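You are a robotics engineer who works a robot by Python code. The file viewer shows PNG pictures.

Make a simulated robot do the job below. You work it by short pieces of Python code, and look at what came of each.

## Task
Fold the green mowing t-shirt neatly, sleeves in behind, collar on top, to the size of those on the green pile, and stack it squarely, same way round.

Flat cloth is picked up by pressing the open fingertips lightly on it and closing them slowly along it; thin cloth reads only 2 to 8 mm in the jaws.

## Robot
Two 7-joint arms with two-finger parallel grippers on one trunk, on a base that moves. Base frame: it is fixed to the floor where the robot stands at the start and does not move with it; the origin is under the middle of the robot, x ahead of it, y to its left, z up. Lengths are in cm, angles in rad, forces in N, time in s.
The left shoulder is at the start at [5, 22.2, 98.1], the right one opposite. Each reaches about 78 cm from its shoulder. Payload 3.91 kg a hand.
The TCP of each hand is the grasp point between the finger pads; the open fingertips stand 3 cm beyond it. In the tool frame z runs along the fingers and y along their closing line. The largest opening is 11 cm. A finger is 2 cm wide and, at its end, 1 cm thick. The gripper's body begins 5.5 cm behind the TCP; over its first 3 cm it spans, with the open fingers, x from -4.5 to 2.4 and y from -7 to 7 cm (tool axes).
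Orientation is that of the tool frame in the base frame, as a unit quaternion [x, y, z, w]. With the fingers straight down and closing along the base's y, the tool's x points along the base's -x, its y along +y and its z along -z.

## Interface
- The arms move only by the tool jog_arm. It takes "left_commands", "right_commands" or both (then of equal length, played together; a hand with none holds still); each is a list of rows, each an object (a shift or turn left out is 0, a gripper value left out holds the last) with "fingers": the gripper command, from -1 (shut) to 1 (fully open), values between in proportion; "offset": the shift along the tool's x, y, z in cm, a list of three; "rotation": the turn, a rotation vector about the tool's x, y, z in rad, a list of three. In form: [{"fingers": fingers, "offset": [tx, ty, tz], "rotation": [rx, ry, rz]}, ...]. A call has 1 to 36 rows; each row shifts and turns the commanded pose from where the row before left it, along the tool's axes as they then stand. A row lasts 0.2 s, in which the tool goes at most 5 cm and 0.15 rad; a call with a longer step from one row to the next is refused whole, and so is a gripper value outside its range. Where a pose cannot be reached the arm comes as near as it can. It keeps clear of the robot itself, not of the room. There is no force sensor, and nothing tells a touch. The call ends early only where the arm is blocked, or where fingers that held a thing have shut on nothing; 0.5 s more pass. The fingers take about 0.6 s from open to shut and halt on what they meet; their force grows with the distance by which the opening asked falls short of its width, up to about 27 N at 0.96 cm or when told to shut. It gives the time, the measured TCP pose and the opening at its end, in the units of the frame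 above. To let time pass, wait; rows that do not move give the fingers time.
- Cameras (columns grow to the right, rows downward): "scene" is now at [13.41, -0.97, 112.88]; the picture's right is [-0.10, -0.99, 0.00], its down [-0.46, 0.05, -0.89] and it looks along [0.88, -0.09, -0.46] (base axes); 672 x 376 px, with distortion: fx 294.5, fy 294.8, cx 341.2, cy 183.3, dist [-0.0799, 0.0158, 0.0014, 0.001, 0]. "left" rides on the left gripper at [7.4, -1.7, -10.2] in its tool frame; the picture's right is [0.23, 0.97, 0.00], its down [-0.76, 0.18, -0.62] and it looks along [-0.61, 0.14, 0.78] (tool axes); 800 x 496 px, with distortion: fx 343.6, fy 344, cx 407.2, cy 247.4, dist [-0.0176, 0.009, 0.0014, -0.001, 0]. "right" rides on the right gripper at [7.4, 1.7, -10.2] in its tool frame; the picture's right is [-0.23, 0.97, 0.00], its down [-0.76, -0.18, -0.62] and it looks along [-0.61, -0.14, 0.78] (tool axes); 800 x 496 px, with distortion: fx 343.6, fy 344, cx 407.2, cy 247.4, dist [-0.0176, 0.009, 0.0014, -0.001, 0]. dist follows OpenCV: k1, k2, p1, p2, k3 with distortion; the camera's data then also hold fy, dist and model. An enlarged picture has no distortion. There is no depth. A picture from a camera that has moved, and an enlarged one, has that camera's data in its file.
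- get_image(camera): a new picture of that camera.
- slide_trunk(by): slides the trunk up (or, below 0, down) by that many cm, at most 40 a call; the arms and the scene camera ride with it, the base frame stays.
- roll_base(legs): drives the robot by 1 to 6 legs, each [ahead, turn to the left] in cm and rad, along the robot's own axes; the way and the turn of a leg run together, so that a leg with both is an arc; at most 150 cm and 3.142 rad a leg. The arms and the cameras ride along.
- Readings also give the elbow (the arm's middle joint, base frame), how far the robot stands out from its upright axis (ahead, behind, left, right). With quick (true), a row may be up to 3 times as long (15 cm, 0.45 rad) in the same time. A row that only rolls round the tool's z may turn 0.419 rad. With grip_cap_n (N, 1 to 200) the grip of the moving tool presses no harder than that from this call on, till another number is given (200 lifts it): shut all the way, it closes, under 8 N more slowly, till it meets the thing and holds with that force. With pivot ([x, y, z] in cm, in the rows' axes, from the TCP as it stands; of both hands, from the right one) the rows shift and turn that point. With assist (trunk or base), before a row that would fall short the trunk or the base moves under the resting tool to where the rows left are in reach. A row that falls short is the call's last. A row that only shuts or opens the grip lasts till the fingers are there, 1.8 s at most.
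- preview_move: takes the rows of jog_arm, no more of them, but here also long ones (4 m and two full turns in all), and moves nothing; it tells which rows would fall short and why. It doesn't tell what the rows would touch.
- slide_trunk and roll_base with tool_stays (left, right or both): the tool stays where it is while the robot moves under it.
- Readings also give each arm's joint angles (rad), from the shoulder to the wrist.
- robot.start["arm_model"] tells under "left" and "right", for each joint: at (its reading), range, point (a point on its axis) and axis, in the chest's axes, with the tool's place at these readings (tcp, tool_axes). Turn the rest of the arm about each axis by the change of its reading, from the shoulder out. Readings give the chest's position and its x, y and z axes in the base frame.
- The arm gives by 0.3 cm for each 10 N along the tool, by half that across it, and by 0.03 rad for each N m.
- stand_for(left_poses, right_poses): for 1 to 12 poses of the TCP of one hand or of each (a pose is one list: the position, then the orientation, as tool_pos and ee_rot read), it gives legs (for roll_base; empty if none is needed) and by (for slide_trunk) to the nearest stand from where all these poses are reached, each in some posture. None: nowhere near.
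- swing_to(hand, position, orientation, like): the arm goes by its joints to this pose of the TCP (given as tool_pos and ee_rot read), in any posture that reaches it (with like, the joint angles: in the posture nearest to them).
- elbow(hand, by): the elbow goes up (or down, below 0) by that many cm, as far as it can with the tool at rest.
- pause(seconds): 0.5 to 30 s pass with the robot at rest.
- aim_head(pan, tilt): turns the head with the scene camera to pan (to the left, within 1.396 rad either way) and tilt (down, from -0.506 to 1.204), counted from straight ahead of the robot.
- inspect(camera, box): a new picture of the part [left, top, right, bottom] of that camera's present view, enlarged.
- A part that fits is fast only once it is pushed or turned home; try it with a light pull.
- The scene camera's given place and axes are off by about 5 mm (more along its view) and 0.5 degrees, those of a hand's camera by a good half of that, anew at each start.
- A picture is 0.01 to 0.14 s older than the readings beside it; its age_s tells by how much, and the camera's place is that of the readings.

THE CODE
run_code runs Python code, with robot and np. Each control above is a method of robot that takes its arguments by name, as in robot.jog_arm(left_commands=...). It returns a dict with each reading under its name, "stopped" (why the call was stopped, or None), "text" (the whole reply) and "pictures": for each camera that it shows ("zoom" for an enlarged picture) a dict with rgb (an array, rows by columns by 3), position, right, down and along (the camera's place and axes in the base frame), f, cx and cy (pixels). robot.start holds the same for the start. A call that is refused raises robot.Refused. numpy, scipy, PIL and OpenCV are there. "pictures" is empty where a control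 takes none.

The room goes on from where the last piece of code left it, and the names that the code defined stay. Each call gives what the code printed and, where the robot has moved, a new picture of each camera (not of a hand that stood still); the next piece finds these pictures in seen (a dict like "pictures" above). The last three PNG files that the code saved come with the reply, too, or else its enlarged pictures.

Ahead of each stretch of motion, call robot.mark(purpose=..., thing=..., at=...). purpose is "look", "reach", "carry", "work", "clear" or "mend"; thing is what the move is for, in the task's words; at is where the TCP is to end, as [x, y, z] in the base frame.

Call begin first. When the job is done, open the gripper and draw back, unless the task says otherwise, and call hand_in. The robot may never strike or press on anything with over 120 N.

Request:
begin()

```text
The code runs in /workdir/runs/start0.
clock: 0.0
left_tool_pos: [32.27, 24.18, 107.33]
left_ee_rot: [0.0, 1.0, 0.0, 0.0]
left_finger_gap: 11.0
left_joint angles: [-0.201, 2.36, 0.805, 1.812, -0.686, 1.756, -2.402]
left_elbow: [10.8, 42.2, 119.5]
right_tool_pos: [39.7, -7.53, 112.41]
right_ee_rot: [0.002, 1.0, 0.0, 0.0]
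right_finger_gap: 11.0
right_joint angles: [2.702, 0.182, -2.22, 1.22, -0.463, 1.758, -2.384]
right_elbow: [18.7, -26.0, 124.3]
trunk travel left (down, up): [-22.3, 26.0]
robot x, y, heading: [-0.17, -0.16, -0.003]
stands out: [44.0, 29.0, 50.0, 33.0]
chest position: [0.0, -0.0, 98.1]
chest axes: [[1.0, 0.0, 0.0], [0.0, 1.0, 0.0], [0.0, 0.0, 1.0]]
head pan, tilt: [-0.101, 0.476]
at 0 s; pictures: scene, right, left
```

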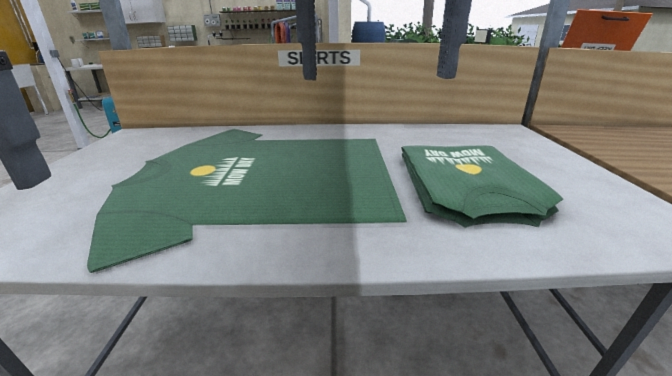

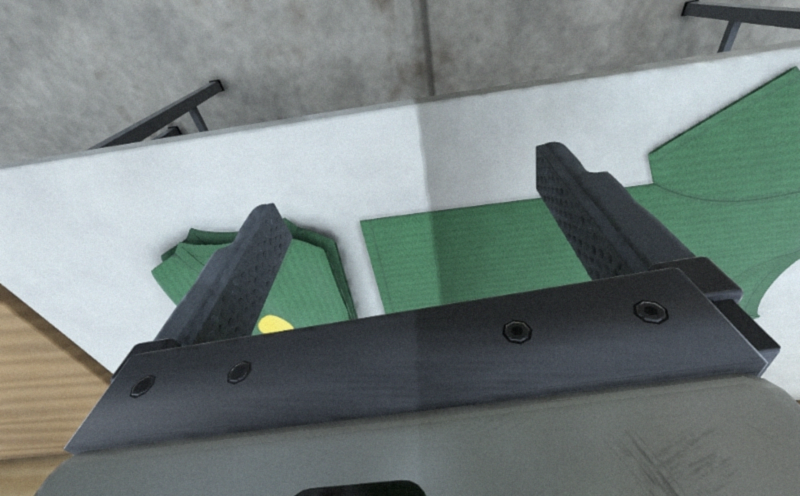

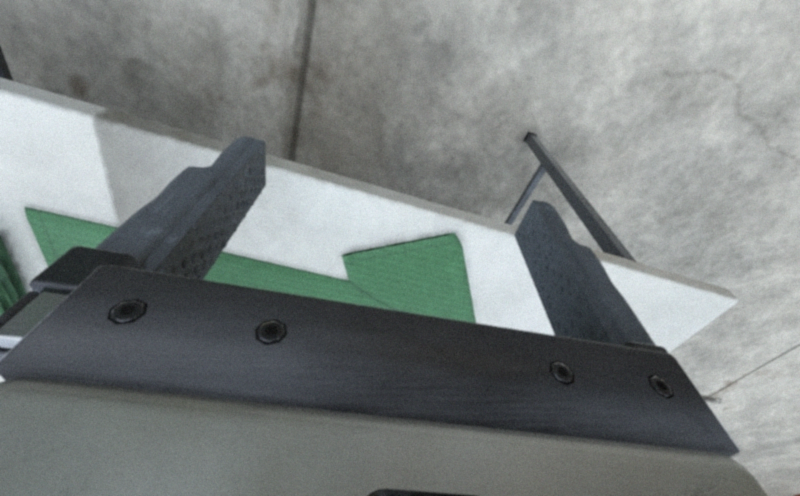

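```python
import numpy as np, cv2, json
from PIL import Image
s=robot.start
print(s.keys())
for k,v in s.items():
    if k not in('pictures','text'): print(k,v)
for c,p in s['pictures'].items():
    print(c,{k:v for k,v in p.items() if k!='rgb'})
a=robot.inspect(camera='scene',box=[390,125,580,245])
b=robot.inspect(camera='scene',box=[70,110,290,285])
c=robot.inspect(camera='scene',box=[240,110,430,245])
print(a['text'])
print({k:v for k,v in a['pictures']['zoom'].items() if k!='rgb'},a['pictures']['zoom']['rgb'].shape)
```

```text
dict_keys(['stopped', 'text', 'clock', 'left_tool_pos', 'left_ee_rot', 'left_finger_gap', 'left_joint angles', 'left_elbow', 'right_tool_pos', 'right_ee_rot', 'right_finger_gap', 'right_joint angles', 'right_elbow', 'trunk travel left (down, up)', 'robot x, y, heading', 'stands out', 'chest position', 'chest axes', 'head pan, tilt', 'pictures', 'arm_model'])
stopped None
clock 0.0
left_tool_pos [32.27, 24.18, 107.33]
left_ee_rot [0.0, 1.0, 0.0, 0.0]
left_finger_gap 11.0
left_joint angles [-0.201, 2.36, 0.805, 1.812, -0.686, 1.756, -2.402]
left_elbow [10.8, 42.2, 119.5]
right_tool_pos [39.7, -7.53, 112.41]
right_ee_rot [0.002, 1.0, 0.0, 0.0]
right_finger_gap 11.0
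right_joint angles [2.702, 0.182, -2.22, 1.22, -0.463, 1.758, -2.384]
right_elbow [18.7, -26.0, 124.3]
trunk travel left (down, up) [-22.3, 26.0]
robot x, y, heading [-0.17, -0.16, -0.003]
stands out [44.0, 29.0, 50.0, 33.0]
chest position [0.0, -0.0, 98.1]
chest axes [[1.0, 0.0, 0.0], [0.0, 1.0, 0.0], [0.0, 0.0, 1.0]]
head pan, tilt [-0.101, 0.476]
arm_model {'left': {'at': [-0.19984, 2.35934, 0.80407, 1.81095, -0.68539, 1.75598, -2.40087], 'range': [[-1.15192, 2.96706], [-0.40143, 2.56563], [-2.56563, 2.56563], [0.03491, 2.51327], [-2.86234, 2.86234], [-2.00713, 2.00713], [-3.00197, 3.00197]], 'point': [[5.0, 15.78, 0.0], [5.0, 22.22, 0.0], [6.26, 28.52, 6.21], [10.75, 42.18, 21.41], [18.08, 37.19, 24.63], [32.27, 24.18, 28.23], [32.27, 24.18, 22.73]], 'axis': [[0.0, -1.0, 0.0], [0.9801, 0.0, -0.1985], [-0.1408, -0.7049, -0.6952], [0.6088, 0.4921, -0.6222], [-0.7248, 0.6639, -0.1841], [0.6755, 0.7374, 0.0], [0.0, 0.0, 1.0]], 'slides': [False, False, False, False, False, False, False], 'tcp': [32.27, 24.18, 9.23], 'tool_axes': [[-1.0, 0.0009, 0.0], [0.0009, 1.0, 0.0], [0.0, 0.0, -1.0]]}, 'right': {'at': [2.7009, 0.18169, -2.22076, 1.22016, -0.46321, 1.75737, -2.3836], 'range': [[-1.15192, 2.96706], [-0.40143, 2.56563], [-2.56563, 2.56563], [0.03491, 2.51327], [-2.86234, 2.86234], [-2.00713, 2.00713], [-3.00197, 3.00197]], 'point': [[5.0, -15.78, 0.0], [5.0, -22.22, 0.0], [8.75, -23.84, 7.94], [18.7, -26.03, 26.22], [25.67, -20.71, 29.68], [39.69, -7.52, 33.31], [39.69, -7.53, 27.81]], 'axis': [[0.0, -1.0, 0.0], [0.9045, 0.0, -0.4265], [0.4195, -0.1806, 0.8896], [-0.6734, 0.5953, 0.4384], [0.7158, 0.6732, 0.1853], [-0.685, 0.7285, -0.0007], [0.0004, -0.0006, -1.0]], 'slides': [False, False, False, False, False, False, False], 'tcp': [39.7, -7.53, 14.31], 'tool_axes': [[-1.0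, 0.0034, -0.0004], [0.0034, 1.0, -0.0006], [0.0004, -0.0006, -1.0]]}}
scene {'position': array([ 13.41,  -0.97, 112.88]), 'right': array([-0.1016, -0.9948,  0.    ]), 'down': array([-0.4568,  0.0467, -0.8884]), 'along': array([ 0.8838, -0.0903, -0.4592]), 'f': 294.5, 'cx': 341.2, 'cy': 183.3, 'fy': 294.8, 'dist': array([-0.0799,  0.0158,  0.0014,  0.001 ,  0.    ]), 'model': 'radial', 'age_s': 0.036}
right {'position': array([ 32.36,  -5.81, 122.6 ]), 'right': array([2.319e-01, 9.728e-01, 7.000e-04]), 'down': array([ 0.7596, -0.1815,  0.6244]), 'along': array([ 0.6075, -0.1442, -0.781 ]), 'f': 343.6, 'cx': 407.2, 'cy': 247.4, 'fy': 344.0, 'dist': array([-0.0176,  0.009 ,  0.0014, -0.001 ,  0.    ]), 'model': 'radial', 'age_s': 0.043}
left {'position': array([ 24.98,  22.45, 117.58]), 'right': array([-2.249e-01,  9.744e-01,  6.000e-04]), 'down': array([0.7613, 0.1752, 0.6244]), 'along': array([ 0.6082,  0.1409, -0.7812]), 'f': 343.6, 'cx': 407.2, 'cy': 247.4, 'fy': 344.0, 'dist': array([-0.0176,  0.009 ,  0.0014, -0.001 ,  0.    ]), 'model': 'radial', 'age_s': 0.045}
2.99 times; it has an f, cx and cy of its own
{'position': array([ 13.41,  -0.97, 112.88]), 'right': array([-0.1016, -0.9948,  0.    ]), 'down': array([-0.4568,  0.0467, -0.8884]), 'along': array([ 0.8838, -0.0903, -0.4592]), 'f': 880.7, 'cx': -113.1, 'cy': 184.5, 'age_s': 0.036} (378, 672, 3)
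at 0 s; pictures: 002_zoom.png, 003_zoom.png, 004_zoom.png
```

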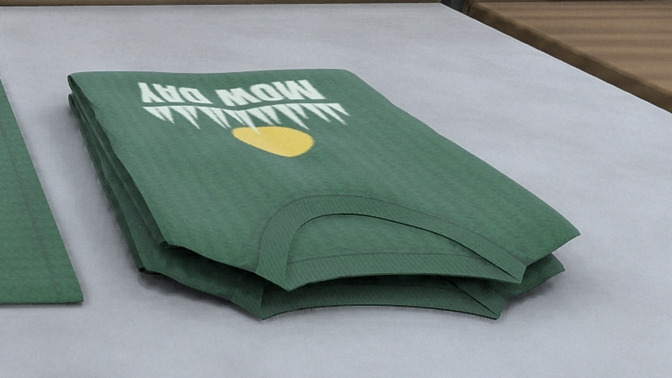

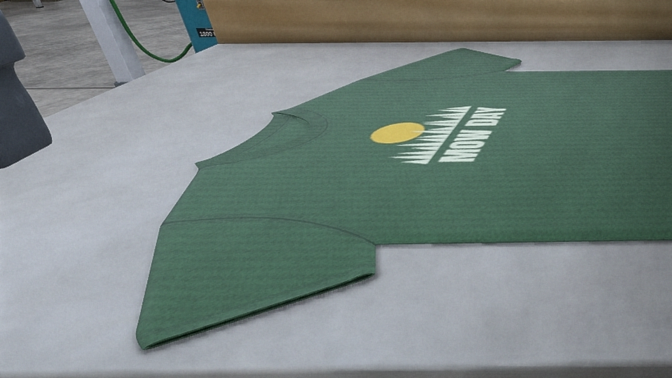

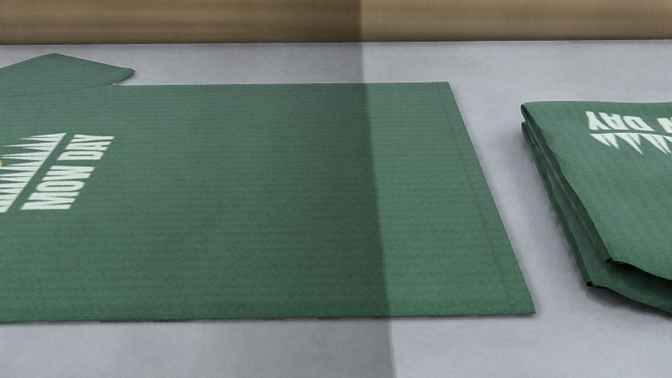

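```python
from scipy.spatial.transform import Rotation as Rot
def ray(p,u,v):
    K=np.array([[p['f'],0,p['cx']],[0,p.get('fy',p['f']),p['cy']],[0,0,1.]])
    if 'dist' in p:
        x,y=cv2.undistortPointsIter(np.array([[[u,v]]],float),K,np.array(p['dist'],float),None,None,(3,50,1e-9))[0,0]
    else:
        x,y=(u-p['cx'])/p['f'],(v-p['cy'])/p['f']
    d=np.array(p['right'])*x+np.array(p['down'])*y+np.array(p['along'])
    return np.array(p['position'],float),d/np.linalg.norm(d)
def onz(p,u,v,z):
    o,d=ray(p,u,v); return o+d*(z-o[2])/d[2]
def tri(obs):
    A=np.zeros((3,3));b=np.zeros(3);R=[]
    for p,u,v in obs:
        o,d=ray(p,u,v);M=np.eye(3)-np.outer(d,d);A+=M;b+=M@o;R.append((o,M))
    x=np.linalg.solve(A,b)
    return x,[round(float(np.linalg.norm(M@(x-o))),2) for o,M in R]
def proj(p,X):
    X=np.atleast_2d(np.array(X,float))-np.array(p['position'])
    x=X@np.array(p['right']);y=X@np.array(p['down']);z=X@np.array(p['along'])
    x=x/z;y=y/z
    if 'dist' in p:
        k1,k2,p1,p2,k3=p['dist'];r2=x*x+y*y;f=1+k1*r2+k2*r2*r2
        x,y=x*f+2*p1*x*y+p2*(r2+2*x*x),y*f+p1*(r2+2*y*y)+2*p2*x*y
    return np.stack([p['f']*x+p['cx'],p.get('fy',p['f'])*y+p['cy']],1)
def ortho(p,z,xr=(25,125),yr=(-70,80),s=8,grid=True):
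    xs=np.arange(xr[1],xr[0],-1/s);ys=np.arange(yr[1],yr[0],-1/s)
    Y,X=np.meshgrid(ys,xs)
    P=np.stack([X.ravel(),Y.ravel(),np.full(X.size,z)],1)
    uv=proj(p,P)
    dep=(P-np.array(p['position']))@np.array(p['along'])
    uv[dep<1]=-1
    uv=uv.reshape(X.shape+(2,)).astype(np.float32)
    im=cv2.remap(np.ascontiguousarray(p['rgb']),uv[...,0],uv[...,1],cv2.INTER_CUBIC)
    if grid: im=drawgrid(im,xr,yr,s)
    return im
def drawgrid(im,xr,yr,s,st=10):
    im=im.copy();ov=im.copy()
    for x in range(int(np.ceil(xr[0]/st))*st,int(xr[1])+1,st):
        r=int(round((xr[1]-x)*s));cv2.line(ov,(0,r),(im.shape[1],r),(255,0,0),1);cv2.putText(im,str(x),(2,r-2),0,.45,(255,255,0),1);cv2.putText(ov,str(x),(2,r-2),0,.45,(255,255,0),1)
    for y in range(int(np.ceil(yr[0]/st))*st,int(yr[1])+1,st):
        c=int(round((yr[1]-y)*s));cv2.line(ov,(c,0),(c,im.shape[0]),(255,0,0),1);cv2.putText(im,str(y),(c+2,12),0,.45,(255,255,0),1);cv2.putText(ov,str(y),(c+2,12),0,.45,(255,255,0),1)
    return cv2.addWeighted(im,.65,ov,.35,0)
def save(im,n): Image.fromarray(im).save(n)
np.set_printoptions(precision=2,suppress=True)
P0=robot.start['pictures'];S,L,Rr=P0['scene'],P0['left'],P0['right']
A,B,C=a['pictures']['zoom'],b['pictures']['zoom'],c['pictures']['zoom']
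print(tri([(C,536,313),(Rr,360,221),(L,26,208)]))
print(tri([(B,375,273),(Rr,649,153),(L,343,256)]))
print(tri([(B,143,349),(Rr,797,67),(L,455,234)]))
print(tri([(Rr,360,221),(L,26,208)]))
print(tri([(Rr,649,153),(L,343,256)]))
print(tri([(Rr,797,67),(L,455,234)]))
r1=robot.inspect(camera='right',box=[130,180,400,350])
r2=robot.inspect(camera='right',box=[600,40,800,330])
```

```text
(array([ 58.04, -18.64,  80.98]), [0.61, 0.44, 0.26])
(array([57.06, 20.82, 80.6 ]), [0.44, 0.28, 0.23])
(array([50.2 , 35.17, 80.12]), [0.46, 0.2, 0.28])
(array([ 58.28, -19.14,  80.8 ]), [0.14, 0.14])
(array([57.24, 20.64, 80.51]), [0.11, 0.11])
(array([50.32, 34.95, 80.19]), [0.05, 0.05])
at 0 s; pictures: 005_zoom.png, 006_zoom.png
```

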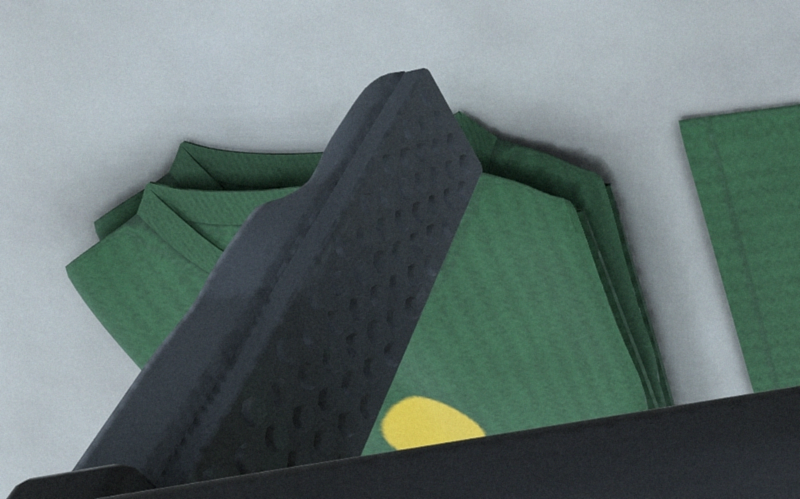

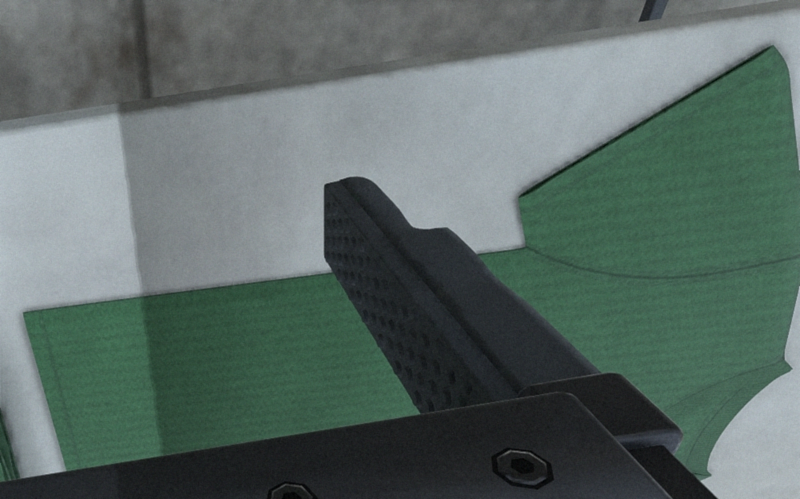

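```python
save(ortho(S,80.3,(35,135),(-75,75),7),'o1.png')
save(ortho(Rr,80.3,(35,135),(-75,75),7),'o2.png')
for n,u,v in [('hemN',536,313),('hemF',449,82),('armF',122,84),('slFu',134,70),('slF',55,53)]:
    print(n,onz(C,u,v,80.3))
for n,u,v in [('slN',143,349),('slNu',375,273),('armN',376,244),('shN',161,224),('neckN',196,163),('neckF',273,113),('shF',360,80),('slF',465,48),('slFu',521,60),('armF',505,70)]:
    print(n,onz(B,u,v,80.3))
R1=r1['pictures']['zoom']
for n,o in [('top shoulder R',[(A,580,234),(R1,66,267)]),('top neckR',[(A,520,283),(R1,150,183)]),('low neckR',[(A,497,318),(R1,184,141)]),('low shR',[(A,565,269),(R1,95,223)]),('top sh L',[(A,165,245),(R1,572,202)]),('low neckL',[(A,262,319),(R1,459,112)]),('low sh L',[(A,141,270),(R1,608,184)])]:
    print(n,tri(o))
for z in (83,84,85):
    print(z,onz(A,69,74,z),onz(A,350,70,z),onz(A,165,245,z),onz(A,580,234,z),onz(A,289,289,z),onz(A,520,283,z))
```

```text
hemN [ 58.63 -18.31  80.3 ]
hemF [107.98 -22.45  80.3 ]
armF [111.31  17.65  80.3 ]
slFu [116.79  16.95  80.3 ]
slF [125.52  28.75  80.3 ]
slN [49.69 35.31 80.3 ]
slNu [57.23 21.4  80.3 ]
armN [61.72 22.84 80.3 ]
shN [67.39 45.19 80.3 ]
neckN [80.89 49.81 80.3 ]
neckF [96.   48.45 80.3 ]
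shF [109.02  41.39  80.3 ]
slF [125.47  28.41  80.3 ]
slFu [116.99  16.93  80.3 ]
armF [111.71  18.87  80.3 ]
top shoulder R (array([ 57.67, -51.14,  84.09]), [0.56, 0.56])
top neckR (array([ 54.7 , -45.03,  82.62]), [0.48, 0.48])
low neckR (array([ 53.8 , -43.49,  80.74]), [0.51, 0.51])
low shR (array([ 56.62, -49.92,  82.13]), [0.53, 0.53])
top sh L (array([ 60.51, -24.64,  83.04]), [0.59, 0.59])
low neckL (array([ 55.69, -29.37,  80.28]), [0.53, 0.53])
low sh L (array([ 61.7 , -23.72,  80.38]), [0.5, 0.5])
83 [ 92.47 -26.91  83.  ] [ 90.76 -54.82  83.  ] [ 60.53 -24.01  83.  ] [ 59.08 -52.06  83.  ] [ 54.86 -29.49  83.  ] [ 54.05 -43.78  83.  ]
84 [ 89.83 -26.04  84.  ] [ 88.17 -53.02  84.  ] [ 58.95 -23.24  84.  ] [ 57.55 -50.35  84.  ] [ 53.47 -28.54  84.  ] [ 52.69 -42.34  84.  ]
85 [ 87.18 -25.17  85.  ] [ 85.59 -51.22  85.  ] [ 57.37 -22.47  85.  ] [ 56.02 -48.64  85.  ] [ 52.08 -27.58  85.  ] [ 51.33 -40.91  85.  ]
at 0 s; pictures: o1.png, o2.png
```

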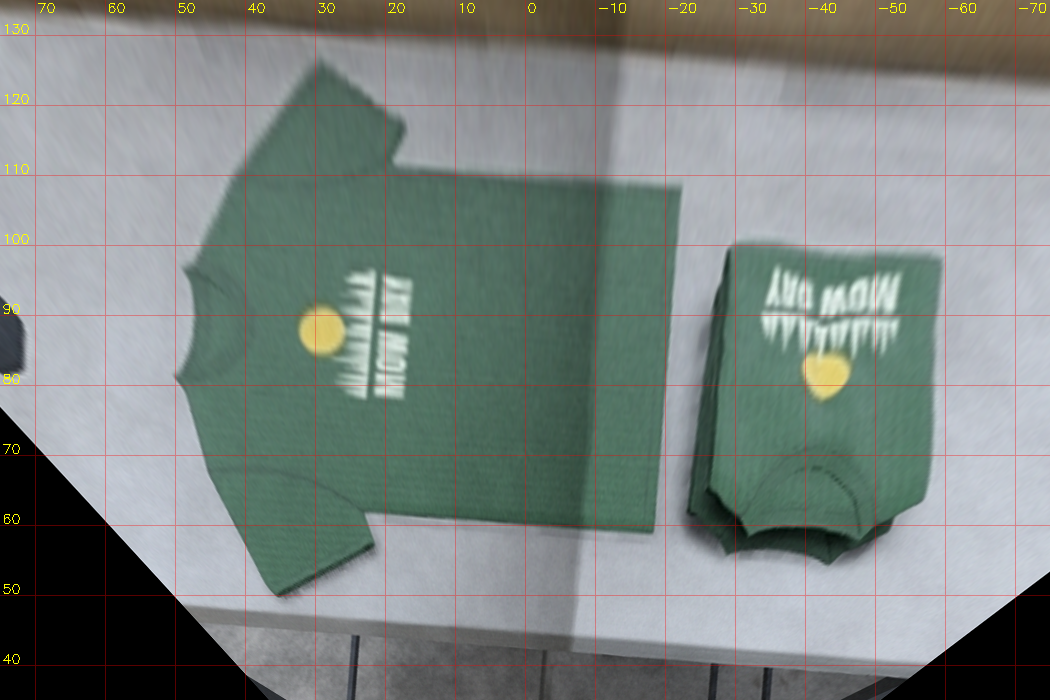

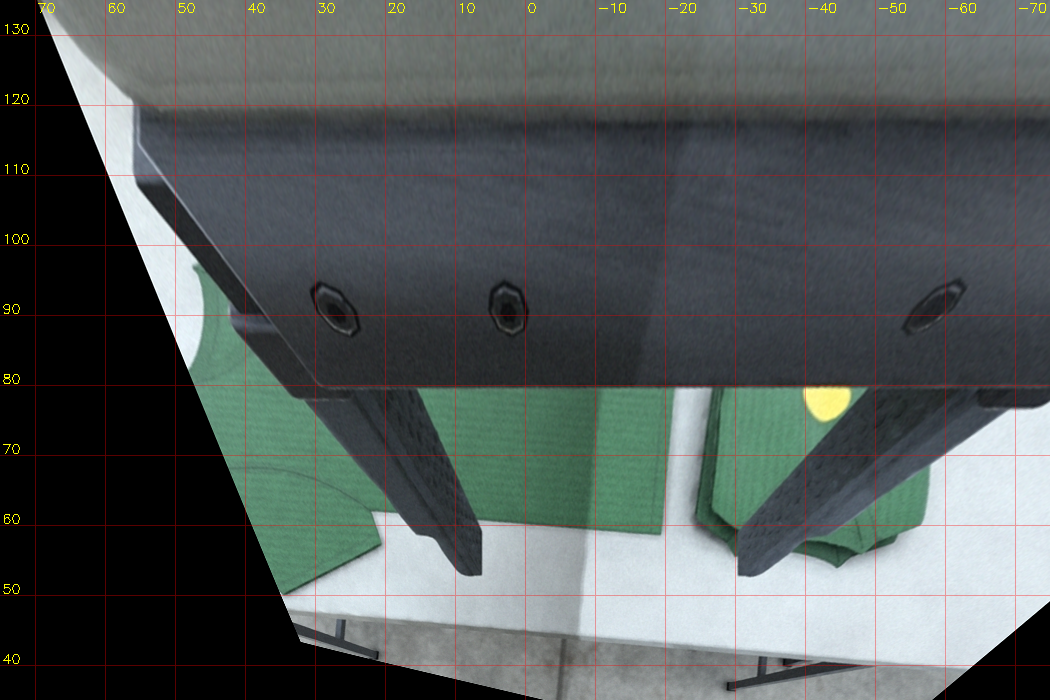

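```python
for n,u,v in [('front L',5,281),('front M',336,285),('front R',665,273),('far L',122,129),('far R',521,124),('left edge',20,173),('left edge2',70,150),('right edge',665,192)]:
    print(n,onz(S,u,v,80.0))
print('hand cams: corner',onz(L,737,298,80),onz(L,650,352,80),onz(L,400,203,80),onz(Rr,400,105,80),onz(Rr,5,170,80),onz(Rr,5,290,80))
print('feet',onz(Rr,217,85,0),onz(Rr,686,8,0),onz(L,530,136,0))
print(tri([(Rr,686,8),(L,530,136)]))
def Rtool(tilt=0,yaw=0,roll=0):
    # fingers down, closing along y; tilt>0 points the fingers forward; roll about the fingers; yaw about the vertical
    R0=Rot.from_quat([0,1,0,0])
    return Rot.from_euler('z',yaw)*Rot.from_euler('y',-tilt)*R0*Rot.from_euler('z',roll)
for t in (0,0.4,0.7):
    q=list(Rtool(t,-0.08).as_quat())
    r=robot.stand_for(left_poses=[[103,43,82.5]+q],right_poses=[[98,-19,82.5]+q])
    print(t,r if not isinstance(r,dict) else {k:v for k,v in r.items() if k!='pictures'})
z1=robot.inspect(camera='scene',box=[0,250,336,376])
z2=robot.inspect(camera='scene',box=[336,250,672,376])
```

```text
front L [49.03 48.67 80.  ]
front M [44.52 -3.38 80.  ]
front R [ 40.18 -56.31  80.  ]
far L [134.11  76.88  80.  ]
far R [123.15 -88.12  80.  ]
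left edge [92.89 84.   80.  ]
left edge2 [110.98  82.13  80.  ]
right edge [ 64.11 -87.29  80.  ]
hand cams: corner [52.37 83.16 80.  ] [68.33 79.09 80.  ] [47.42 26.72 80.  ] [44.1  -9.45 80.  ] [ 39.81 -63.23  80.  ] [ 58.22 -84.85  80.  ]
feet [ 45.61 -73.95   0.  ] [58.66 72.89  0.  ] [58.33 74.3   0.  ]
(array([60.16, 77.21, -6.67]), [0.07, 0.07])
0 {'stopped': None, 'text': 'legs: None\nby: None', 'legs': None, 'by': None}
0.4 {'stopped': None, 'text': 'legs: [[0.0, 0.38], [40.39, 0.0], [0.0, -0.38]]\nby: -10.0', 'legs': [[0.0, 0.38], [40.39, 0.0], [0.0, -0.38]], 'by': -10.0}
0.7 {'stopped': None, 'text': 'legs: [[0.0, 0.38], [40.39, 0.0], [0.0, -0.38]]\nby: -10.0', 'legs': [[0.0, 0.38], [40.39, 0.0], [0.0, -0.38]], 'by': -10.0}
at 0 s; pictures: scene, 010_zoom.png, 011_zoom.png
```

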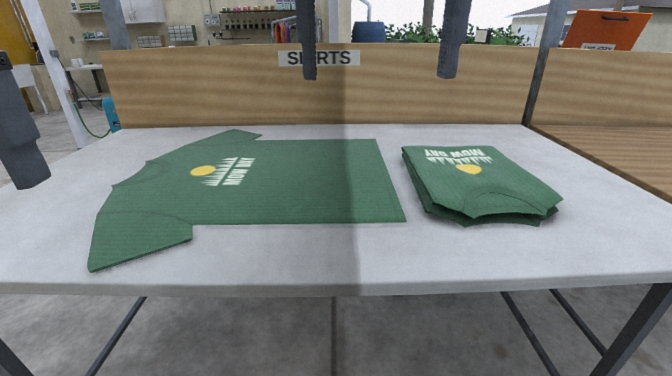

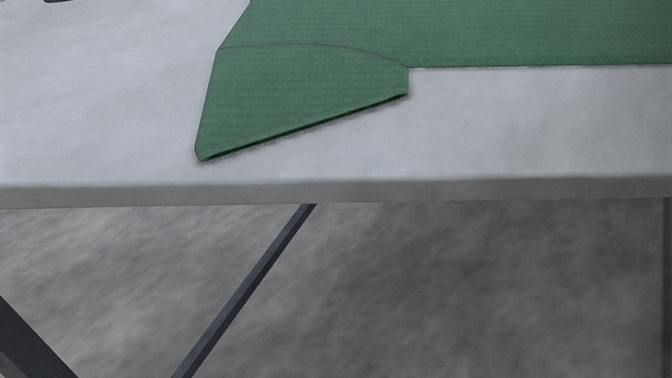

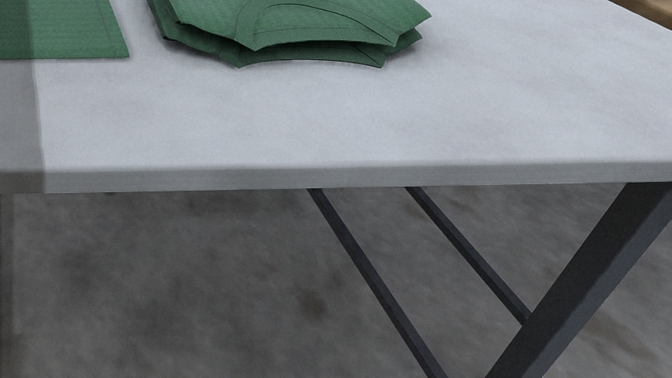

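```python
robot.mark(purpose='look',thing='room between the robot and the table',at=[39.7,-7.5,112.4])
r=robot.aim_head(pan=0.0,tilt=1.2)
print(r['text'])
print({k:v for k,v in r['pictures']['scene'].items() if k!='rgb'})
```

```text
clock: 1.5
left_tool_pos: [32.27, 24.18, 107.33]
left_ee_rot: [0.0, 1.0, 0.0, 0.0]
left_finger_gap: 11.0
left_joint angles: [-0.201, 2.36, 0.805, 1.812, -0.686, 1.756, -2.402]
left_elbow: [10.8, 42.2, 119.5]
right_tool_pos: [39.7, -7.53, 112.41]
right_ee_rot: [0.002, 1.0, 0.0, 0.0]
right_finger_gap: 11.0
right_joint angles: [2.702, 0.182, -2.22, 1.22, -0.463, 1.758, -2.384]
right_elbow: [18.7, -26.0, 124.3]
trunk travel left (down, up): [-22.3, 26.0]
robot x, y, heading: [-0.17, -0.16, -0.003]
stands out: [44.0, 29.0, 50.0, 33.0]
chest position: [0.0, -0.0, 98.1]
chest axes: [[1.0, 0.0, 0.0], [0.0, 1.0, 0.0], [0.0, 0.0, 1.0]]
head pan, tilt: [0.0, 1.199]
Traceback (most recent call last):
  File "code5", line 5, in <module>
    print({k:v for k,v in r['pictures']['scene'].items() if k!='rgb'})
                          ~~~~~~~~~~~~~^^^^^^^^^
KeyError: 'scene'
at 1 s; pictures: scene
```

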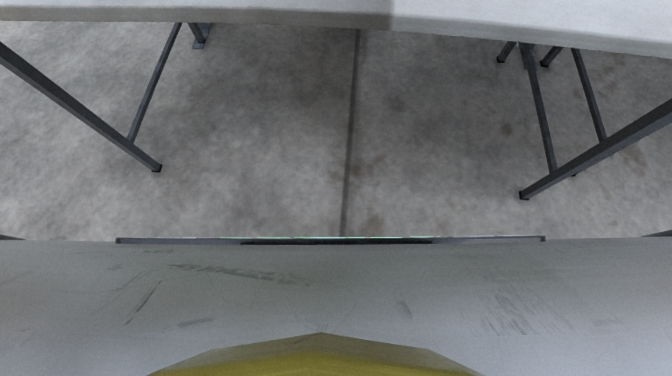

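```python
p=seen['scene'];print({k:v for k,v in p.items() if k!='rgb'})
for z in (108,106,104,102,100,98,90,80,30,0): print(z,onz(p,336,243,z),onz(p,336,236,z),onz(p,117,238,z),onz(p,545,236,z))
print('feet',onz(p,157,170,0),onz(p,524,197,0),onz(p,200,42,0),onz(p,500,62,0))
print('table edge',onz(p,100,5,80),onz(p,336,10,80),onz(p,600,28,80))
for t in (0,0.1,0.2,0.3,0.9,1.1):
    q=list(Rtool(t,-0.08).as_quat())
    r=robot.stand_for(left_poses=[[103,43,82.5]+q],right_poses=[[98,-19,82.5]+q])
    print(t,r['legs'],r['by'])
for x in (70,80,85,90,95,100):
    q=list(Rtool(0,-0.08).as_quat())
    r=robot.stand_for(right_poses=[[x,-22,82.5]+q])
    print(x,r['legs'],r['by'])
```

```text
{'position': array([  9.73,  -0.01, 107.14]), 'right': array([-0., -1.,  0.]), 'down': array([-0.93,  0.  , -0.36]), 'along': array([ 0.36, -0.  , -0.93]), 'f': 294.5, 'cx': 341.2, 'cy': 183.3, 'fy': 294.8, 'dist': array([-0.08,  0.02,  0.  ,  0.  ,  0.  ]), 'model': 'radial', 'age_s': 0.054}
108 [  9.58  -0.03 108.  ] [  9.56  -0.03 108.  ] [  9.57  -0.7  108.  ] [  9.57   0.61 108.  ]
106 [  9.93   0.01 106.  ] [  9.95   0.01 106.  ] [  9.94   0.9  106.  ] [  9.95  -0.83 106.  ]
104 [ 10.27   0.04 104.  ] [ 10.35   0.05 104.  ] [ 10.3   2.5 104. ] [ 10.33  -2.27 104.  ]
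102 [ 10.62   0.08 102.  ] [ 10.74   0.08 102.  ] [ 10.67   4.09 102.  ] [ 10.71  -3.71 102.  ]
100 [ 10.97   0.11 100.  ] [ 11.14   0.12 100.  ] [ 11.04   5.69 100.  ] [ 11.09  -5.14 100.  ]
98 [11.31  0.15 98.  ] [11.53  0.15 98.  ] [11.4   7.29 98.  ] [11.47 -6.58 98.  ]
90 [12.7   0.29 90.  ] [13.11  0.29 90.  ] [12.86 13.68 90.  ] [ 13.   -12.34  90.  ]
80 [14.43  0.46 80.  ] [15.08  0.47 80.  ] [14.69 21.66 80.  ] [ 14.91 -19.53  80.  ]
30 [23.09  1.34 30.  ] [24.93  1.35 30.  ] [23.84 61.59 30.  ] [ 24.44 -55.49  30.  ]
0 [28.29  1.86  0.  ] [30.85  1.88  0.  ] [29.32 85.54  0.  ] [ 30.16 -77.06   0.  ]
feet [57.51 75.72  0.  ] [ 45.72 -72.15   0.  ] [128.06  71.15   0.  ] [114.76 -77.19   0.  ]
table edge [47.99 34.8  80.  ] [45.12  0.67 80.  ] [ 43.23 -35.53  80.  ]
0 None None
0.1 None None
0.2 None None
0.3 None None
0.9 [[0.0, 0.38], [40.39, 0.0], [0.0, -0.38]] -10.0
1.1 [[0.0, 0.38], [40.39, 0.0], [0.0, -0.38]] -10.0
70 [[22.5, 0.0]] 0.0
80 [[30.0, 0.0]] 0.0
85 [[0.0, 0.38], [40.39, 0.0], [0.0, -0.38]] -10.0
90 [[30.0, 0.0], [0.0, 0.524]] -10.0
95 [[0.0, -0.244], [30.92, 0.0], [0.0, 1.292]] -10.0
100 [[0.0, -0.464], [33.54, 0.0], [0.0, 1.511]] -10.0
at 1 s; pictures: scene
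```

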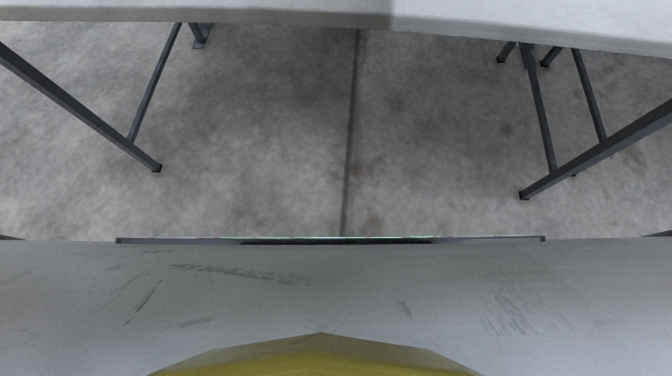

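```python
import time
def endpose(legs,x=0,y=0,h=0):
    for d,t in legs:
        if abs(t)<1e-6: x+=d*np.cos(h);y+=d*np.sin(h)
        else:
            x+=d/t*(np.sin(h+t)-np.sin(h));y+=-d/t*(np.cos(h+t)-np.cos(h));h+=t
    return np.array([x,y,h])
TH=-0.08
def uof(x,y): return (x-44.9)*np.cos(TH)+y*np.sin(TH)
t0=time.time()
for z,t in ((82.5,0.7),(110,1.2),(137,1.4)):
  for yc in (-30,-10,12,35):
    for x in (95,102,109,116):
        q=list(Rtool(t,-0.08).as_quat())
        r=robot.stand_for(left_poses=[[x+0.08*(yc+22),yc+22,z]+q],right_poses=[[x+0.08*(yc-22),yc-22,z]+q])
        if r['legs'] is None: print(z,yc,x,None);continue
        e=endpose(r['legs']);print(z,yc,x,e,'u',round(uof(*e[:2]),1),r['by'])
    if time.time()-t0>100: break
print(time.time()-t0)
```

```text
82.5 -30 95 [ 29.99 -22.51   0.  ] u -13.1 0.0
82.5 -30 102 [ 29.99 -22.51   0.  ] u -13.1 0.0
82.5 -30 109 None
82.5 -30 116 None
82.5 -10 95 [30.   -7.47  0.  ] u -14.3 0.0
82.5 -10 102 [37.51 14.98  0.  ] u -8.6 -10.0
82.5 -10 109 None
82.5 -10 116 None
82.5 12 95 [37.51 14.98  0.  ] u -8.6 -10.0
82.5 12 102 [37.51 14.98  0.  ] u -8.6 -10.0
82.5 12 109 None
82.5 12 116 None
82.5 35 95 [37.49 30.01  0.  ] u -9.8 -10.0
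82.5 35 102 [37.51 37.48  0.  ] u -10.4 -10.0
82.5 35 109 None
82.5 35 116 None
110 -30 95 [ 29.99 -22.51   0.  ] u -13.1 0.0
110 -30 102 [ 29.99 -22.51   0.  ] u -13.1 20.0
110 -30 109 None
110 -30 116 None
110 -10 95 [30.   -7.47  0.  ] u -14.3 0.0
110 -10 102 [30.   -7.47  0.  ] u -14.3 20.0
110 -10 109 None
110 -10 116 None
110 12 95 [30.    7.47  0.  ] u -15.4 10.0
110 12 102 [29.99 15.01  0.  ] u -16.1 20.0
110 12 109 None
110 12 116 None
110 35 95 [30.01 29.99  0.  ] u -17.2 20.0
110 35 102 [30.04 37.47  0.  ] u -17.8 20.0
110 35 109 None
110 35 116 None
137 -30 95 [ 29.99 -22.51   0.  ] u -13.1 20.0
137 -30 102 [ 29.99 -22.51   0.  ] u -13.1 20.0
137 -30 109 None
137 -30 116 None
137 -10 95 [30.   -7.47  0.  ] u -14.3 20.0
137 -10 102 [30.   -7.47  0.  ] u -14.3 20.0
137 -10 109 None
137 -10 116 None
137 12 95 [29.99 15.01  0.  ] u -16.1 20.0
137 12 102 [29.99 15.01  0.  ] u -16.1 20.0
137 12 109 None
137 12 116 None
137 35 95 [30.04 37.47  0.  ] u -17.8 20.0
137 35 102 None
137 35 109 None
137 35 116 None
8.040438175201416
at 1 s; pictures: scene
```

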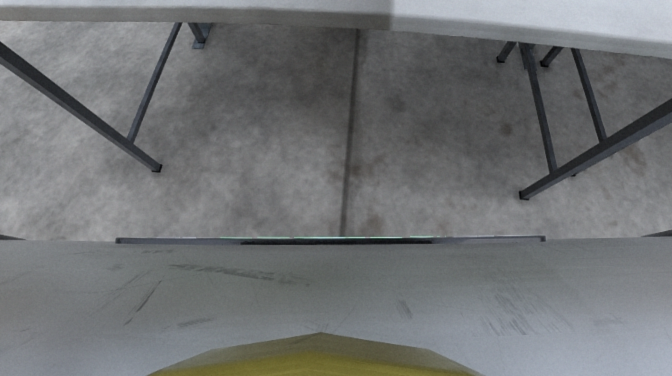

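```python
from scipy.optimize import least_squares
TH=-0.083; O=np.array([45.0,0,0]); RT=Rot.from_euler('z',TH)
def W(p): return O+RT.apply(np.array(p,float))      # table frame (u,v,z) -> base frame
def T(p): return RT.inv().apply(np.array(p,float)-O)
AM=robot.start['arm_model']
def fk(h,q,full=False):
    m=AM[h];R=np.eye(3);t=np.zeros(3);pts=[]
    for a,p,q0,qi in zip(m['axis'],m['point'],m['at'],q):
        a=np.array(a)/np.linalg.norm(a);p=np.array(p);pts.append(R@p+t)
        Ri=Rot.from_rotvec(a*(qi-q0)).as_matrix()
        t=t+R@(p-Ri@p);R=R@Ri
    P=R@np.array(m['tcp'])+t;Q=R@np.array(m['tool_axes']).T
    return (P,Q,pts) if full else (P,Q)
def ik(h,P,R,q0):
    rg=np.array(AM[h]['range']);mid=rg.mean(1);hw=(rg[:,1]-rg[:,0])/2
    def f(q):
        p,Q=fk(h,q)
        return np.r_[p-P,30*Rot.from_matrix(Q@R.as_matrix().T).as_rotvec(),0.15*(q-q0),0.4*((q-mid)/hw)**5]
    s=least_squares(f,np.clip(q0,rg[:,0]+1e-3,rg[:,1]-1e-3),bounds=(rg[:,0],rg[:,1]))
    return s.x,np.linalg.norm(s.fun[:6])
R0=Rot.from_quat([0,1,0,0])
def Rt(yaw=0,tilt=0,side=0):
    # table frame: yaw about the vertical first, then tilt (fingers toward +u), side (fingers toward +v)
    return Rot.from_euler('x',side)*Rot.from_euler('y',-tilt)*Rot.from_euler('z',yaw)*R0
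def check(h,poses,base,q0=None):
    q=np.array(AM[h]['at']) if q0 is None else np.array(q0)
    Rb=Rot.from_euler('z',base[3] if len(base)>3 else 0)
    for p,R in poses:
        pc=Rb.inv().apply(np.array(p)-np.array(base[:3]))
        q,e=ik(h,pc,Rb.inv()*R,q);q,e=ik(h,pc,Rb.inv()*R,q)
        pts=fk(h,q,True)[2]
        print(h,np.array(p),'err %.2f'%e,q,'elb',Rb.apply(pts[3])+base[:3])
    return q
for zc in (108,116):
  base=[-22,14,zc];print(zc)
  for h,v,yw in (('left',46.3,np.pi/2),('right',-15,-np.pi/2)):
    check(h,[([25.7,v,95],Rt(yw/2)),([25.7,v,83],Rt(yw)),([22,v,110],Rt(yw,.2)),([12,v,138],Rt(yw,.7)),([28,v,122],Rt(yw,.4)),([44,v,111],Rt(yw,.4)),([34,v,107],Rt(yw,.3)),([20,v,94],Rt(yw,.5)),([9,v,84],Rt(yw,.7))],base)
```

```text
108
left [25.7 46.3 95. ] err 0.01 [-0.84  2.32  0.67  1.57 -1.07  1.29 -1.9 ] elb [ -0.15  57.07 121.08]
left [25.7 46.3 83. ] err 0.01 [-1.04  2.4   0.52  1.57 -1.1   0.95 -1.1 ] elb [  3.43  55.56 117.91]
left [ 22.   46.3 110. ] err 0.00 [-0.45  2.22  0.74  1.68 -1.07  1.5  -1.05] elb [ -7.37  59.06 124.6 ]
left [ 12.   46.3 138. ] err 0.01 [ 0.04  2.38  0.9   1.33 -0.99  1.75 -1.17] elb [-16.57  55.66 130.62]
left [ 28.   46.3 122. ] err 0.01 [-0.58  2.39  1.05  1.23 -1.15  1.63 -1.19] elb [ -3.62  55.32 126.61]
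left [ 44.   46.3 111. ] err 2.40 [-1.15  2.57  1.43  0.79 -1.47  1.45 -1.36] elb [  6.9   50.77 118.34]
left [ 34.   46.3 107. ] err 0.01 [-0.85  2.4   0.94  1.27 -1.17  1.36 -1.19] elb [  1.05  55.18 122.31]
left [20.  46.3 94. ] err 0.00 [-0.43  1.9   0.4   2.21 -1.76  1.01 -0.66] elb [-11.02  64.17 116.54]
left [ 9.  46.3 84. ] err 2.26 [-0.6   0.73  0.45  2.51 -2.46  1.26 -1.2 ] elb [-27.74  56.72  89.18]
right [ 25.7 -15.   95. ] err 0.00 [ 1.94  0.92 -1.9   1.6  -1.35  1.54 -1.71] elb [  1.48 -30.7  114.54]
right [ 25.7 -15.   83. ] err 0.00 [ 1.55  0.93 -1.74  1.6  -1.59  1.39 -0.9 ] elb [  2.26 -30.98 107.35]
right [ 22 -15 110] err 0.00 [ 2.35  0.98 -1.9   1.71 -1.24  1.68 -0.87] elb [ -3.62 -31.91 120.23]
right [ 12 -15 138] err 0.01 [ 2.83  0.81 -1.65  1.36 -1.25  1.96 -0.97] elb [-10.18 -28.34 128.94]
right [ 28 -15 122] err 0.00 [ 2.45  0.74 -1.89  1.27 -1.24  1.69 -1.08] elb [ -1.74 -26.86 125.59]
right [ 44 -15 111] err 0.00 [ 1.98  0.36 -1.73  0.49 -1.43  1.5  -1.44] elb [  9.41 -16.74 118.95]
right [ 34 -15 107] err 0.00 [ 2.07  0.77 -1.8   1.3  -1.41  1.52 -1.06] elb [  3.19 -27.47 118.56]
right [ 20 -15  94] err 0.00 [ 1.73  1.33 -1.64  2.25 -1.89  1.31 -0.61] elb [ -8.13 -36.67 109.32]
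right [  9 -15  84] err 3.72 [ 0.84  1.63 -1.42  2.51 -2.74  0.89 -0.24] elb [-16.63 -38.04 108.06]
116
left [25.7 46.3 95. ] err 0.01 [-0.96  2.37  0.57  1.59 -1.1   1.07 -1.89] elb [  2.02  56.31 127.16]
left [25.7 46.3 83. ] err 0.95 [-1.15  2.57  0.31  1.52 -0.91  0.65 -1.2 ] elb [  6.88  51.92 124.55]
left [ 22.   46.3 110. ] err 0.00 [-0.51  2.17  0.62  1.84 -1.18  1.3  -0.99] elb [ -7.01  60.18 130.69]
left [ 12.   46.3 138. ] err 0.00 [ 0.19  2.22  0.7   1.71 -1.01  1.58 -1.05] elb [-19.16  59.17 134.93]
left [ 28.   46.3 122. ] err 0.00 [-0.57  2.27  0.91  1.51 -1.18  1.42 -1.09] elb [ -4.9   57.91 132.53]
left [ 44.   46.3 111. ] err 1.00 [-1.15  2.57  1.11  0.86 -1.25  1.23 -1.34] elb [  7.05  50.93 125.73]
left [ 34.   46.3 107. ] err 0.01 [-0.89  2.38  0.78  1.4  -1.18  1.13 -1.13] elb [  1.38  55.8  128.99]
left [20.  46.3 94. ] err 0.00 [-0.63  2.03  0.25  2.2  -2.05  0.73 -0.4 ] elb [ -7.41  62.7  125.84]
left [ 9.  46.3 84. ] err 0.02 [-0.61  0.34  0.33  2.42 -2.69  1.16 -1.52] elb [-31.37  46.68  92.04]
right [ 25.7 -15.   95. ] err 0.00 [ 1.71  0.94 -1.83  1.62 -1.49  1.42 -1.69] elb [  2.07 -31.05 118.21]
right [ 25.7 -15.   83. ] err 0.00 [ 1.33  0.89 -1.68  1.51 -1.71  1.27 -0.92] elb [  2.7  -30.02 110.88]
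right [ 22 -15 110] err 0.00 [ 2.1   1.08 -1.8   1.87 -1.41  1.59 -0.8 ] elb [ -3.25 -33.6  123.52]
right [ 12 -15 138] err 0.01 [ 2.71  1.02 -1.57  1.74 -1.27  1.9  -0.8 ] elb [ -9.8  -32.54 131.69]
right [ 28 -15 122] err 0.00 [ 2.3   0.89 -1.82  1.54 -1.37  1.59 -0.95] elb [ -1.62 -30.19 129.06]
right [ 44 -15 111] err 0.00 [ 1.85  0.52 -1.69  0.8  -1.53  1.37 -1.28] elb [  8.93 -21.17 123.06]
right [ 34 -15 107] err 0.00 [ 1.87  0.84 -1.72  1.43 -1.55  1.42 -0.98] elb [  3.43 -29.14 121.91]
right [ 20 -15  94] err 0.00 [ 1.43  1.32 -1.62  2.24 -2.15  1.16 -0.53] elb [ -7.87 -36.58 114.59]
right [  9 -15  84] err 0.03 [-0.57  0.23  0.23  2.46 -2.83  1.21 -1.53] elb [-31.02 -15.57  90.72]
at 1 s; pictures: none, as the robot has not moved
```

```python
base=[-22,14,110]
QL=np.array([1.9,.9,-1.9,1.6,-1.35,1.5,-0.9])
for sg in (1,-1):
    q=QL.copy();q[2]*=sg;q[4]*=sg
    print(sg,fk('left',q)[0],fk('right',QL)[0])
for h,v,yw in (('left',46.3,np.pi/2),('right',-15,-np.pi/2)):
    check(h,[([25.7,v,95],Rt(yw)),([25.7,v,83],Rt(yw)),([22,v,110],Rt(yw,.3)),([15,v,138],Rt(yw,.8)),([32,v,122],Rt(yw,.55)),([47,v,111],Rt(yw,.55)),([37,v,107],Rt(yw,.4)),([24,v,94],Rt(yw,.4)),([12,v,85],Rt(yw,.35))],base,QL)
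print('half fold')
check('left',[([38.5,17.5,83],Rt(0,.3)),([38,17.5,110],Rt(0.5,.4)),([27,29,125],Rt(1.57,.5))],base,QL)
check('right',[([15.5,17.5,83],Rt(0,0)),([16,17.5,110],Rt(0.5,.1)),([27,6,125],Rt(1.57,.5))],base,QL)
check('right',[([15.5,17.5,83],Rt(-np.pi,0)),([16,17.5,110],Rt(-np.pi+0.5,.1)),([27,6,125],Rt(-1.57,.5))],base,QL)
```

```text
1 [ 47.8   28.01 -14.83] [ 47.8  -28.02 -14.84]
-1 [ 11.68  58.31 -27.17] [ 47.8  -28.02 -14.84]
left [25.7 46.3 95. ] err 0.00 [ 1.86  0.99 -1.84  1.58 -1.42  1.54 -1.01] elb [  0.33  60.07 114.55]
left [25.7 46.3 83. ] err 0.00 [ 1.48  0.99 -1.71  1.55 -1.62  1.36 -1.  ] elb [  1.    59.93 108.15]
left [ 22.   46.3 110. ] err 0.00 [ 2.26  1.14 -1.81  1.81 -1.39  1.64 -0.91] elb [ -5.65  62.39 118.72]
left [ 15.   46.3 138. ] err 0.01 [ 2.72  0.94 -1.57  1.46 -1.39  1.87 -1.02] elb [ -9.16  59.03 127.55]
left [ 32.   46.3 122. ] err 0.00 [ 2.31  0.83 -1.76  1.29 -1.44  1.56 -1.13] elb [ -0.83  56.9  124.17]
left [ 47.   46.3 111. ] err 0.00 [ 1.89  0.43 -1.62  0.52 -1.55  1.32 -1.48] elb [  9.48  46.85 118.71]
left [ 37.   46.3 107. ] err 0.00 [ 1.95  0.81 -1.7   1.25 -1.54  1.43 -1.14] elb [  3.43  56.5  117.82]
left [24.  46.3 94. ] err 0.00 [ 1.66  1.27 -1.62  2.   -1.81  1.29 -0.81] elb [ -6.19  64.01 110.88]
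left [12.  46.3 85. ] err 0.01 [ 1.27  1.56 -1.57  2.37 -2.08  1.14 -0.64] elb [-14.67  65.95 109.27]
right [ 25.7 -15.   95. ] err 0.00 [ 1.86  0.93 -1.84  1.61 -1.4   1.53 -0.92] elb [  1.66 -30.96 114.94]
right [ 25.7 -15.   83. ] err 0.00 [ 1.49  0.93 -1.72  1.58 -1.62  1.36 -0.9 ] elb [  2.36 -30.84 108.15]
right [ 22 -15 110] err 0.00 [ 2.26  1.07 -1.81  1.84 -1.37  1.62 -0.81] elb [ -4.29 -33.35 119.83]
right [ 15 -15 138] err 0.01 [ 2.72  0.88 -1.57  1.5  -1.36  1.86 -0.93] elb [ -8.64 -29.94 128.65]
right [ 32 -15 122] err 0.00 [ 2.31  0.78 -1.76  1.32 -1.43  1.55 -1.04] elb [ -0.12 -27.8  124.88]
right [ 47 -15 111] err 0.00 [ 1.9   0.41 -1.64  0.6  -1.56  1.32 -1.38] elb [  9.62 -18.32 118.89]
right [ 37 -15 107] err 0.00 [ 1.95  0.77 -1.71  1.29 -1.54  1.43 -1.05] elb [  4.29 -27.4  118.28]
right [ 24 -15  94] err 0.00 [ 1.68  1.19 -1.65  2.03 -1.83  1.31 -0.69] elb [ -4.12 -35.09 111.27]
right [ 12 -15  85] err 0.01 [ 1.28  1.45 -1.59  2.42 -2.14  1.21 -0.5 ] elb [-11.69 -37.53 108.39]
half fold
left [38.5 17.5 83. ] err 0.00 [ 1.48  0.1  -1.74  0.94 -1.78  1.18 -2.23] elb [ 12.65  37.28 106.87]
left [ 38.   17.5 110. ] err 0.00 [ 1.99  0.1  -1.72  0.94 -1.47  1.47 -1.81] elb [ 10.32  37.28 121.94]
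left [ 27  29 125] err 0.00 [ 2.44  0.51 -1.78  1.38 -1.25  1.61 -0.73] elb [  0.62  49.15 130.3 ]
right [15.5 17.5 83. ] err 0.00 [ 1.54  0.14 -1.79  1.67 -1.63  1.35 -1.6 ] elb [ 12.7  -10.49 108.5 ]
right [ 16.   17.5 110. ] err 0.00 [ 2.22  0.14 -1.69  1.55 -1.03  1.55 -2.27] elb [  6.81 -10.42 127.83]
right [ 27   6 125] err 14.20 [ 2.15  0.38 -1.33  1.79 -1.57  1.83 -3.  ] elb [  6.45 -17.56 125.88]
right [15.5 17.5 83. ] err 0.00 [ 1.53  0.14 -1.79  1.67 -1.63  1.35  1.54] elb [ 12.7  -10.5  108.37]
right [ 16.   17.5 110. ] err 0.00 [ 2.26  0.13 -1.73  1.55 -0.99  1.52  0.85] elb [  6.26 -10.27 128.56]
right [ 27   6 125] err 0.00 [ 2.43  0.33 -1.77  1.29 -1.22  1.59 -0.64] elb [  2.05 -15.94 131.61]
at 1 s; pictures: none, as the robot has not moved
```

```python
from scipy.optimize import fsolve
def legs_to(cur,tgt,d1=6,d3=13):
    def f(z):
        a,s=z;e=endpose([[d1,a],[s,0],[d3,tgt[2]-cur[2]-a]],*cur);return e[:2]-np.array(tgt[:2])
    a0=np.arctan2(tgt[1]-cur[1],tgt[0]-cur[0])-cur[2]
    a,s=fsolve(f,[a0,10]);return [[d1,float(a)],[float(s),0.0],[d3,float(tgt[2]-cur[2]-a)]]
tg=W([-22,14,0]);legs=legs_to([-0.17,-0.16,-0.003],[tg[0],tg[1],TH],5,12);print(tg,legs)
robot.mark(purpose='reach',thing='green mowing t-shirt',at=list(W([25.7,46.3,92])))
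robot.aim_head(pan=0.0,tilt=0.68)
robot.slide_trunk(by=12)
r=robot.roll_base(legs=legs);print(r['text'])
```

```text
[24.24 15.78  0.  ] [[5, 0.8244362743072706], [13.409704794625481, 0.0], [12, -0.9044362743072706]]
clock: 10.9
left_tool_pos: [59.06, 36.86, 119.3]
left_ee_rot: [0.05, 0.999, 0.0, 0.0]
left_finger_gap: 11.0
left_joint angles: [-0.199, 2.361, 0.801, 1.812, -0.684, 1.754, -2.402]
left_elbow: [39.4, 56.9, 131.5]
right_tool_pos: [63.28, 4.62, 124.38]
right_ee_rot: [0.052, 0.999, 0.0, 0.0]
right_finger_gap: 11.0
right_joint angles: [2.7, 0.183, -2.218, 1.222, -0.464, 1.758, -2.381]
right_elbow: [40.6, -11.8, 136.3]
trunk travel left (down, up): [-34.3, 14.0]
robot x, y, heading: [24.41, 15.81, -0.099]
stands out: [44.0, 29.0, 50.0, 33.0]
chest position: [24.55, 16.02, 110.07]
chest axes: [[0.9951, -0.0989, 0.0], [0.0989, 0.9951, 0.0001], [0.0, -0.0001, 1.0]]
head pan, tilt: [0.0, 0.681]
at 11 s; pictures: scene, right, left
```

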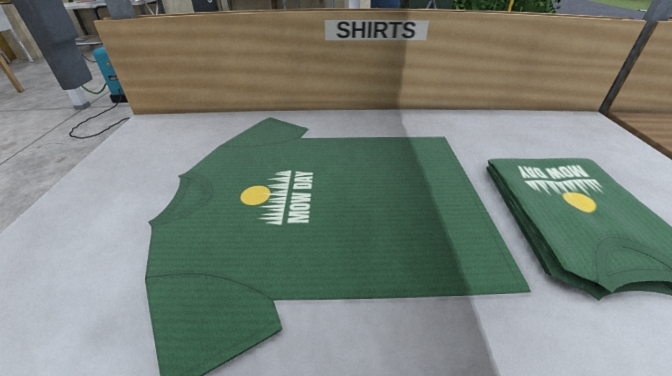

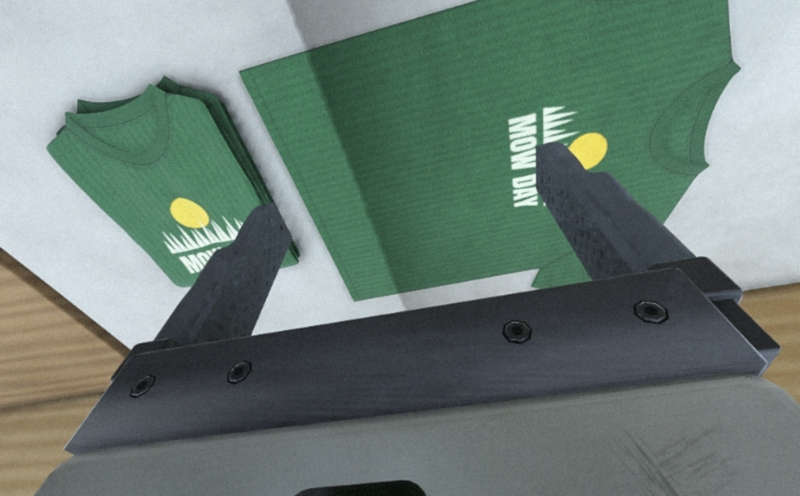

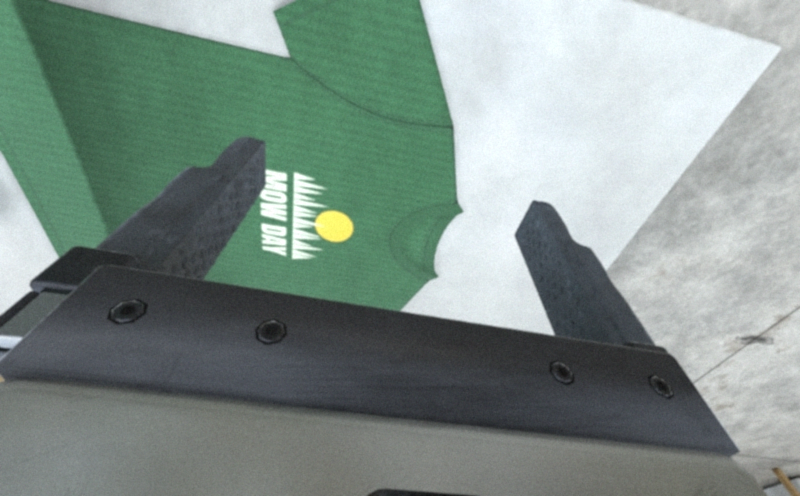

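```python
V1=dict(seen)
def zoom(cam,box): return robot.inspect(camera=cam,box=box)['pictures']['zoom']
Zr_pile=zoom('right',[30,60,330,310])
Zs_pile=zoom('scene',[470,140,672,310])
Zr_neck=zoom('right',[540,20,780,220])
```

```text
at 11 s; pictures: 081_zoom.png, 082_zoom.png, 083_zoom.png
```

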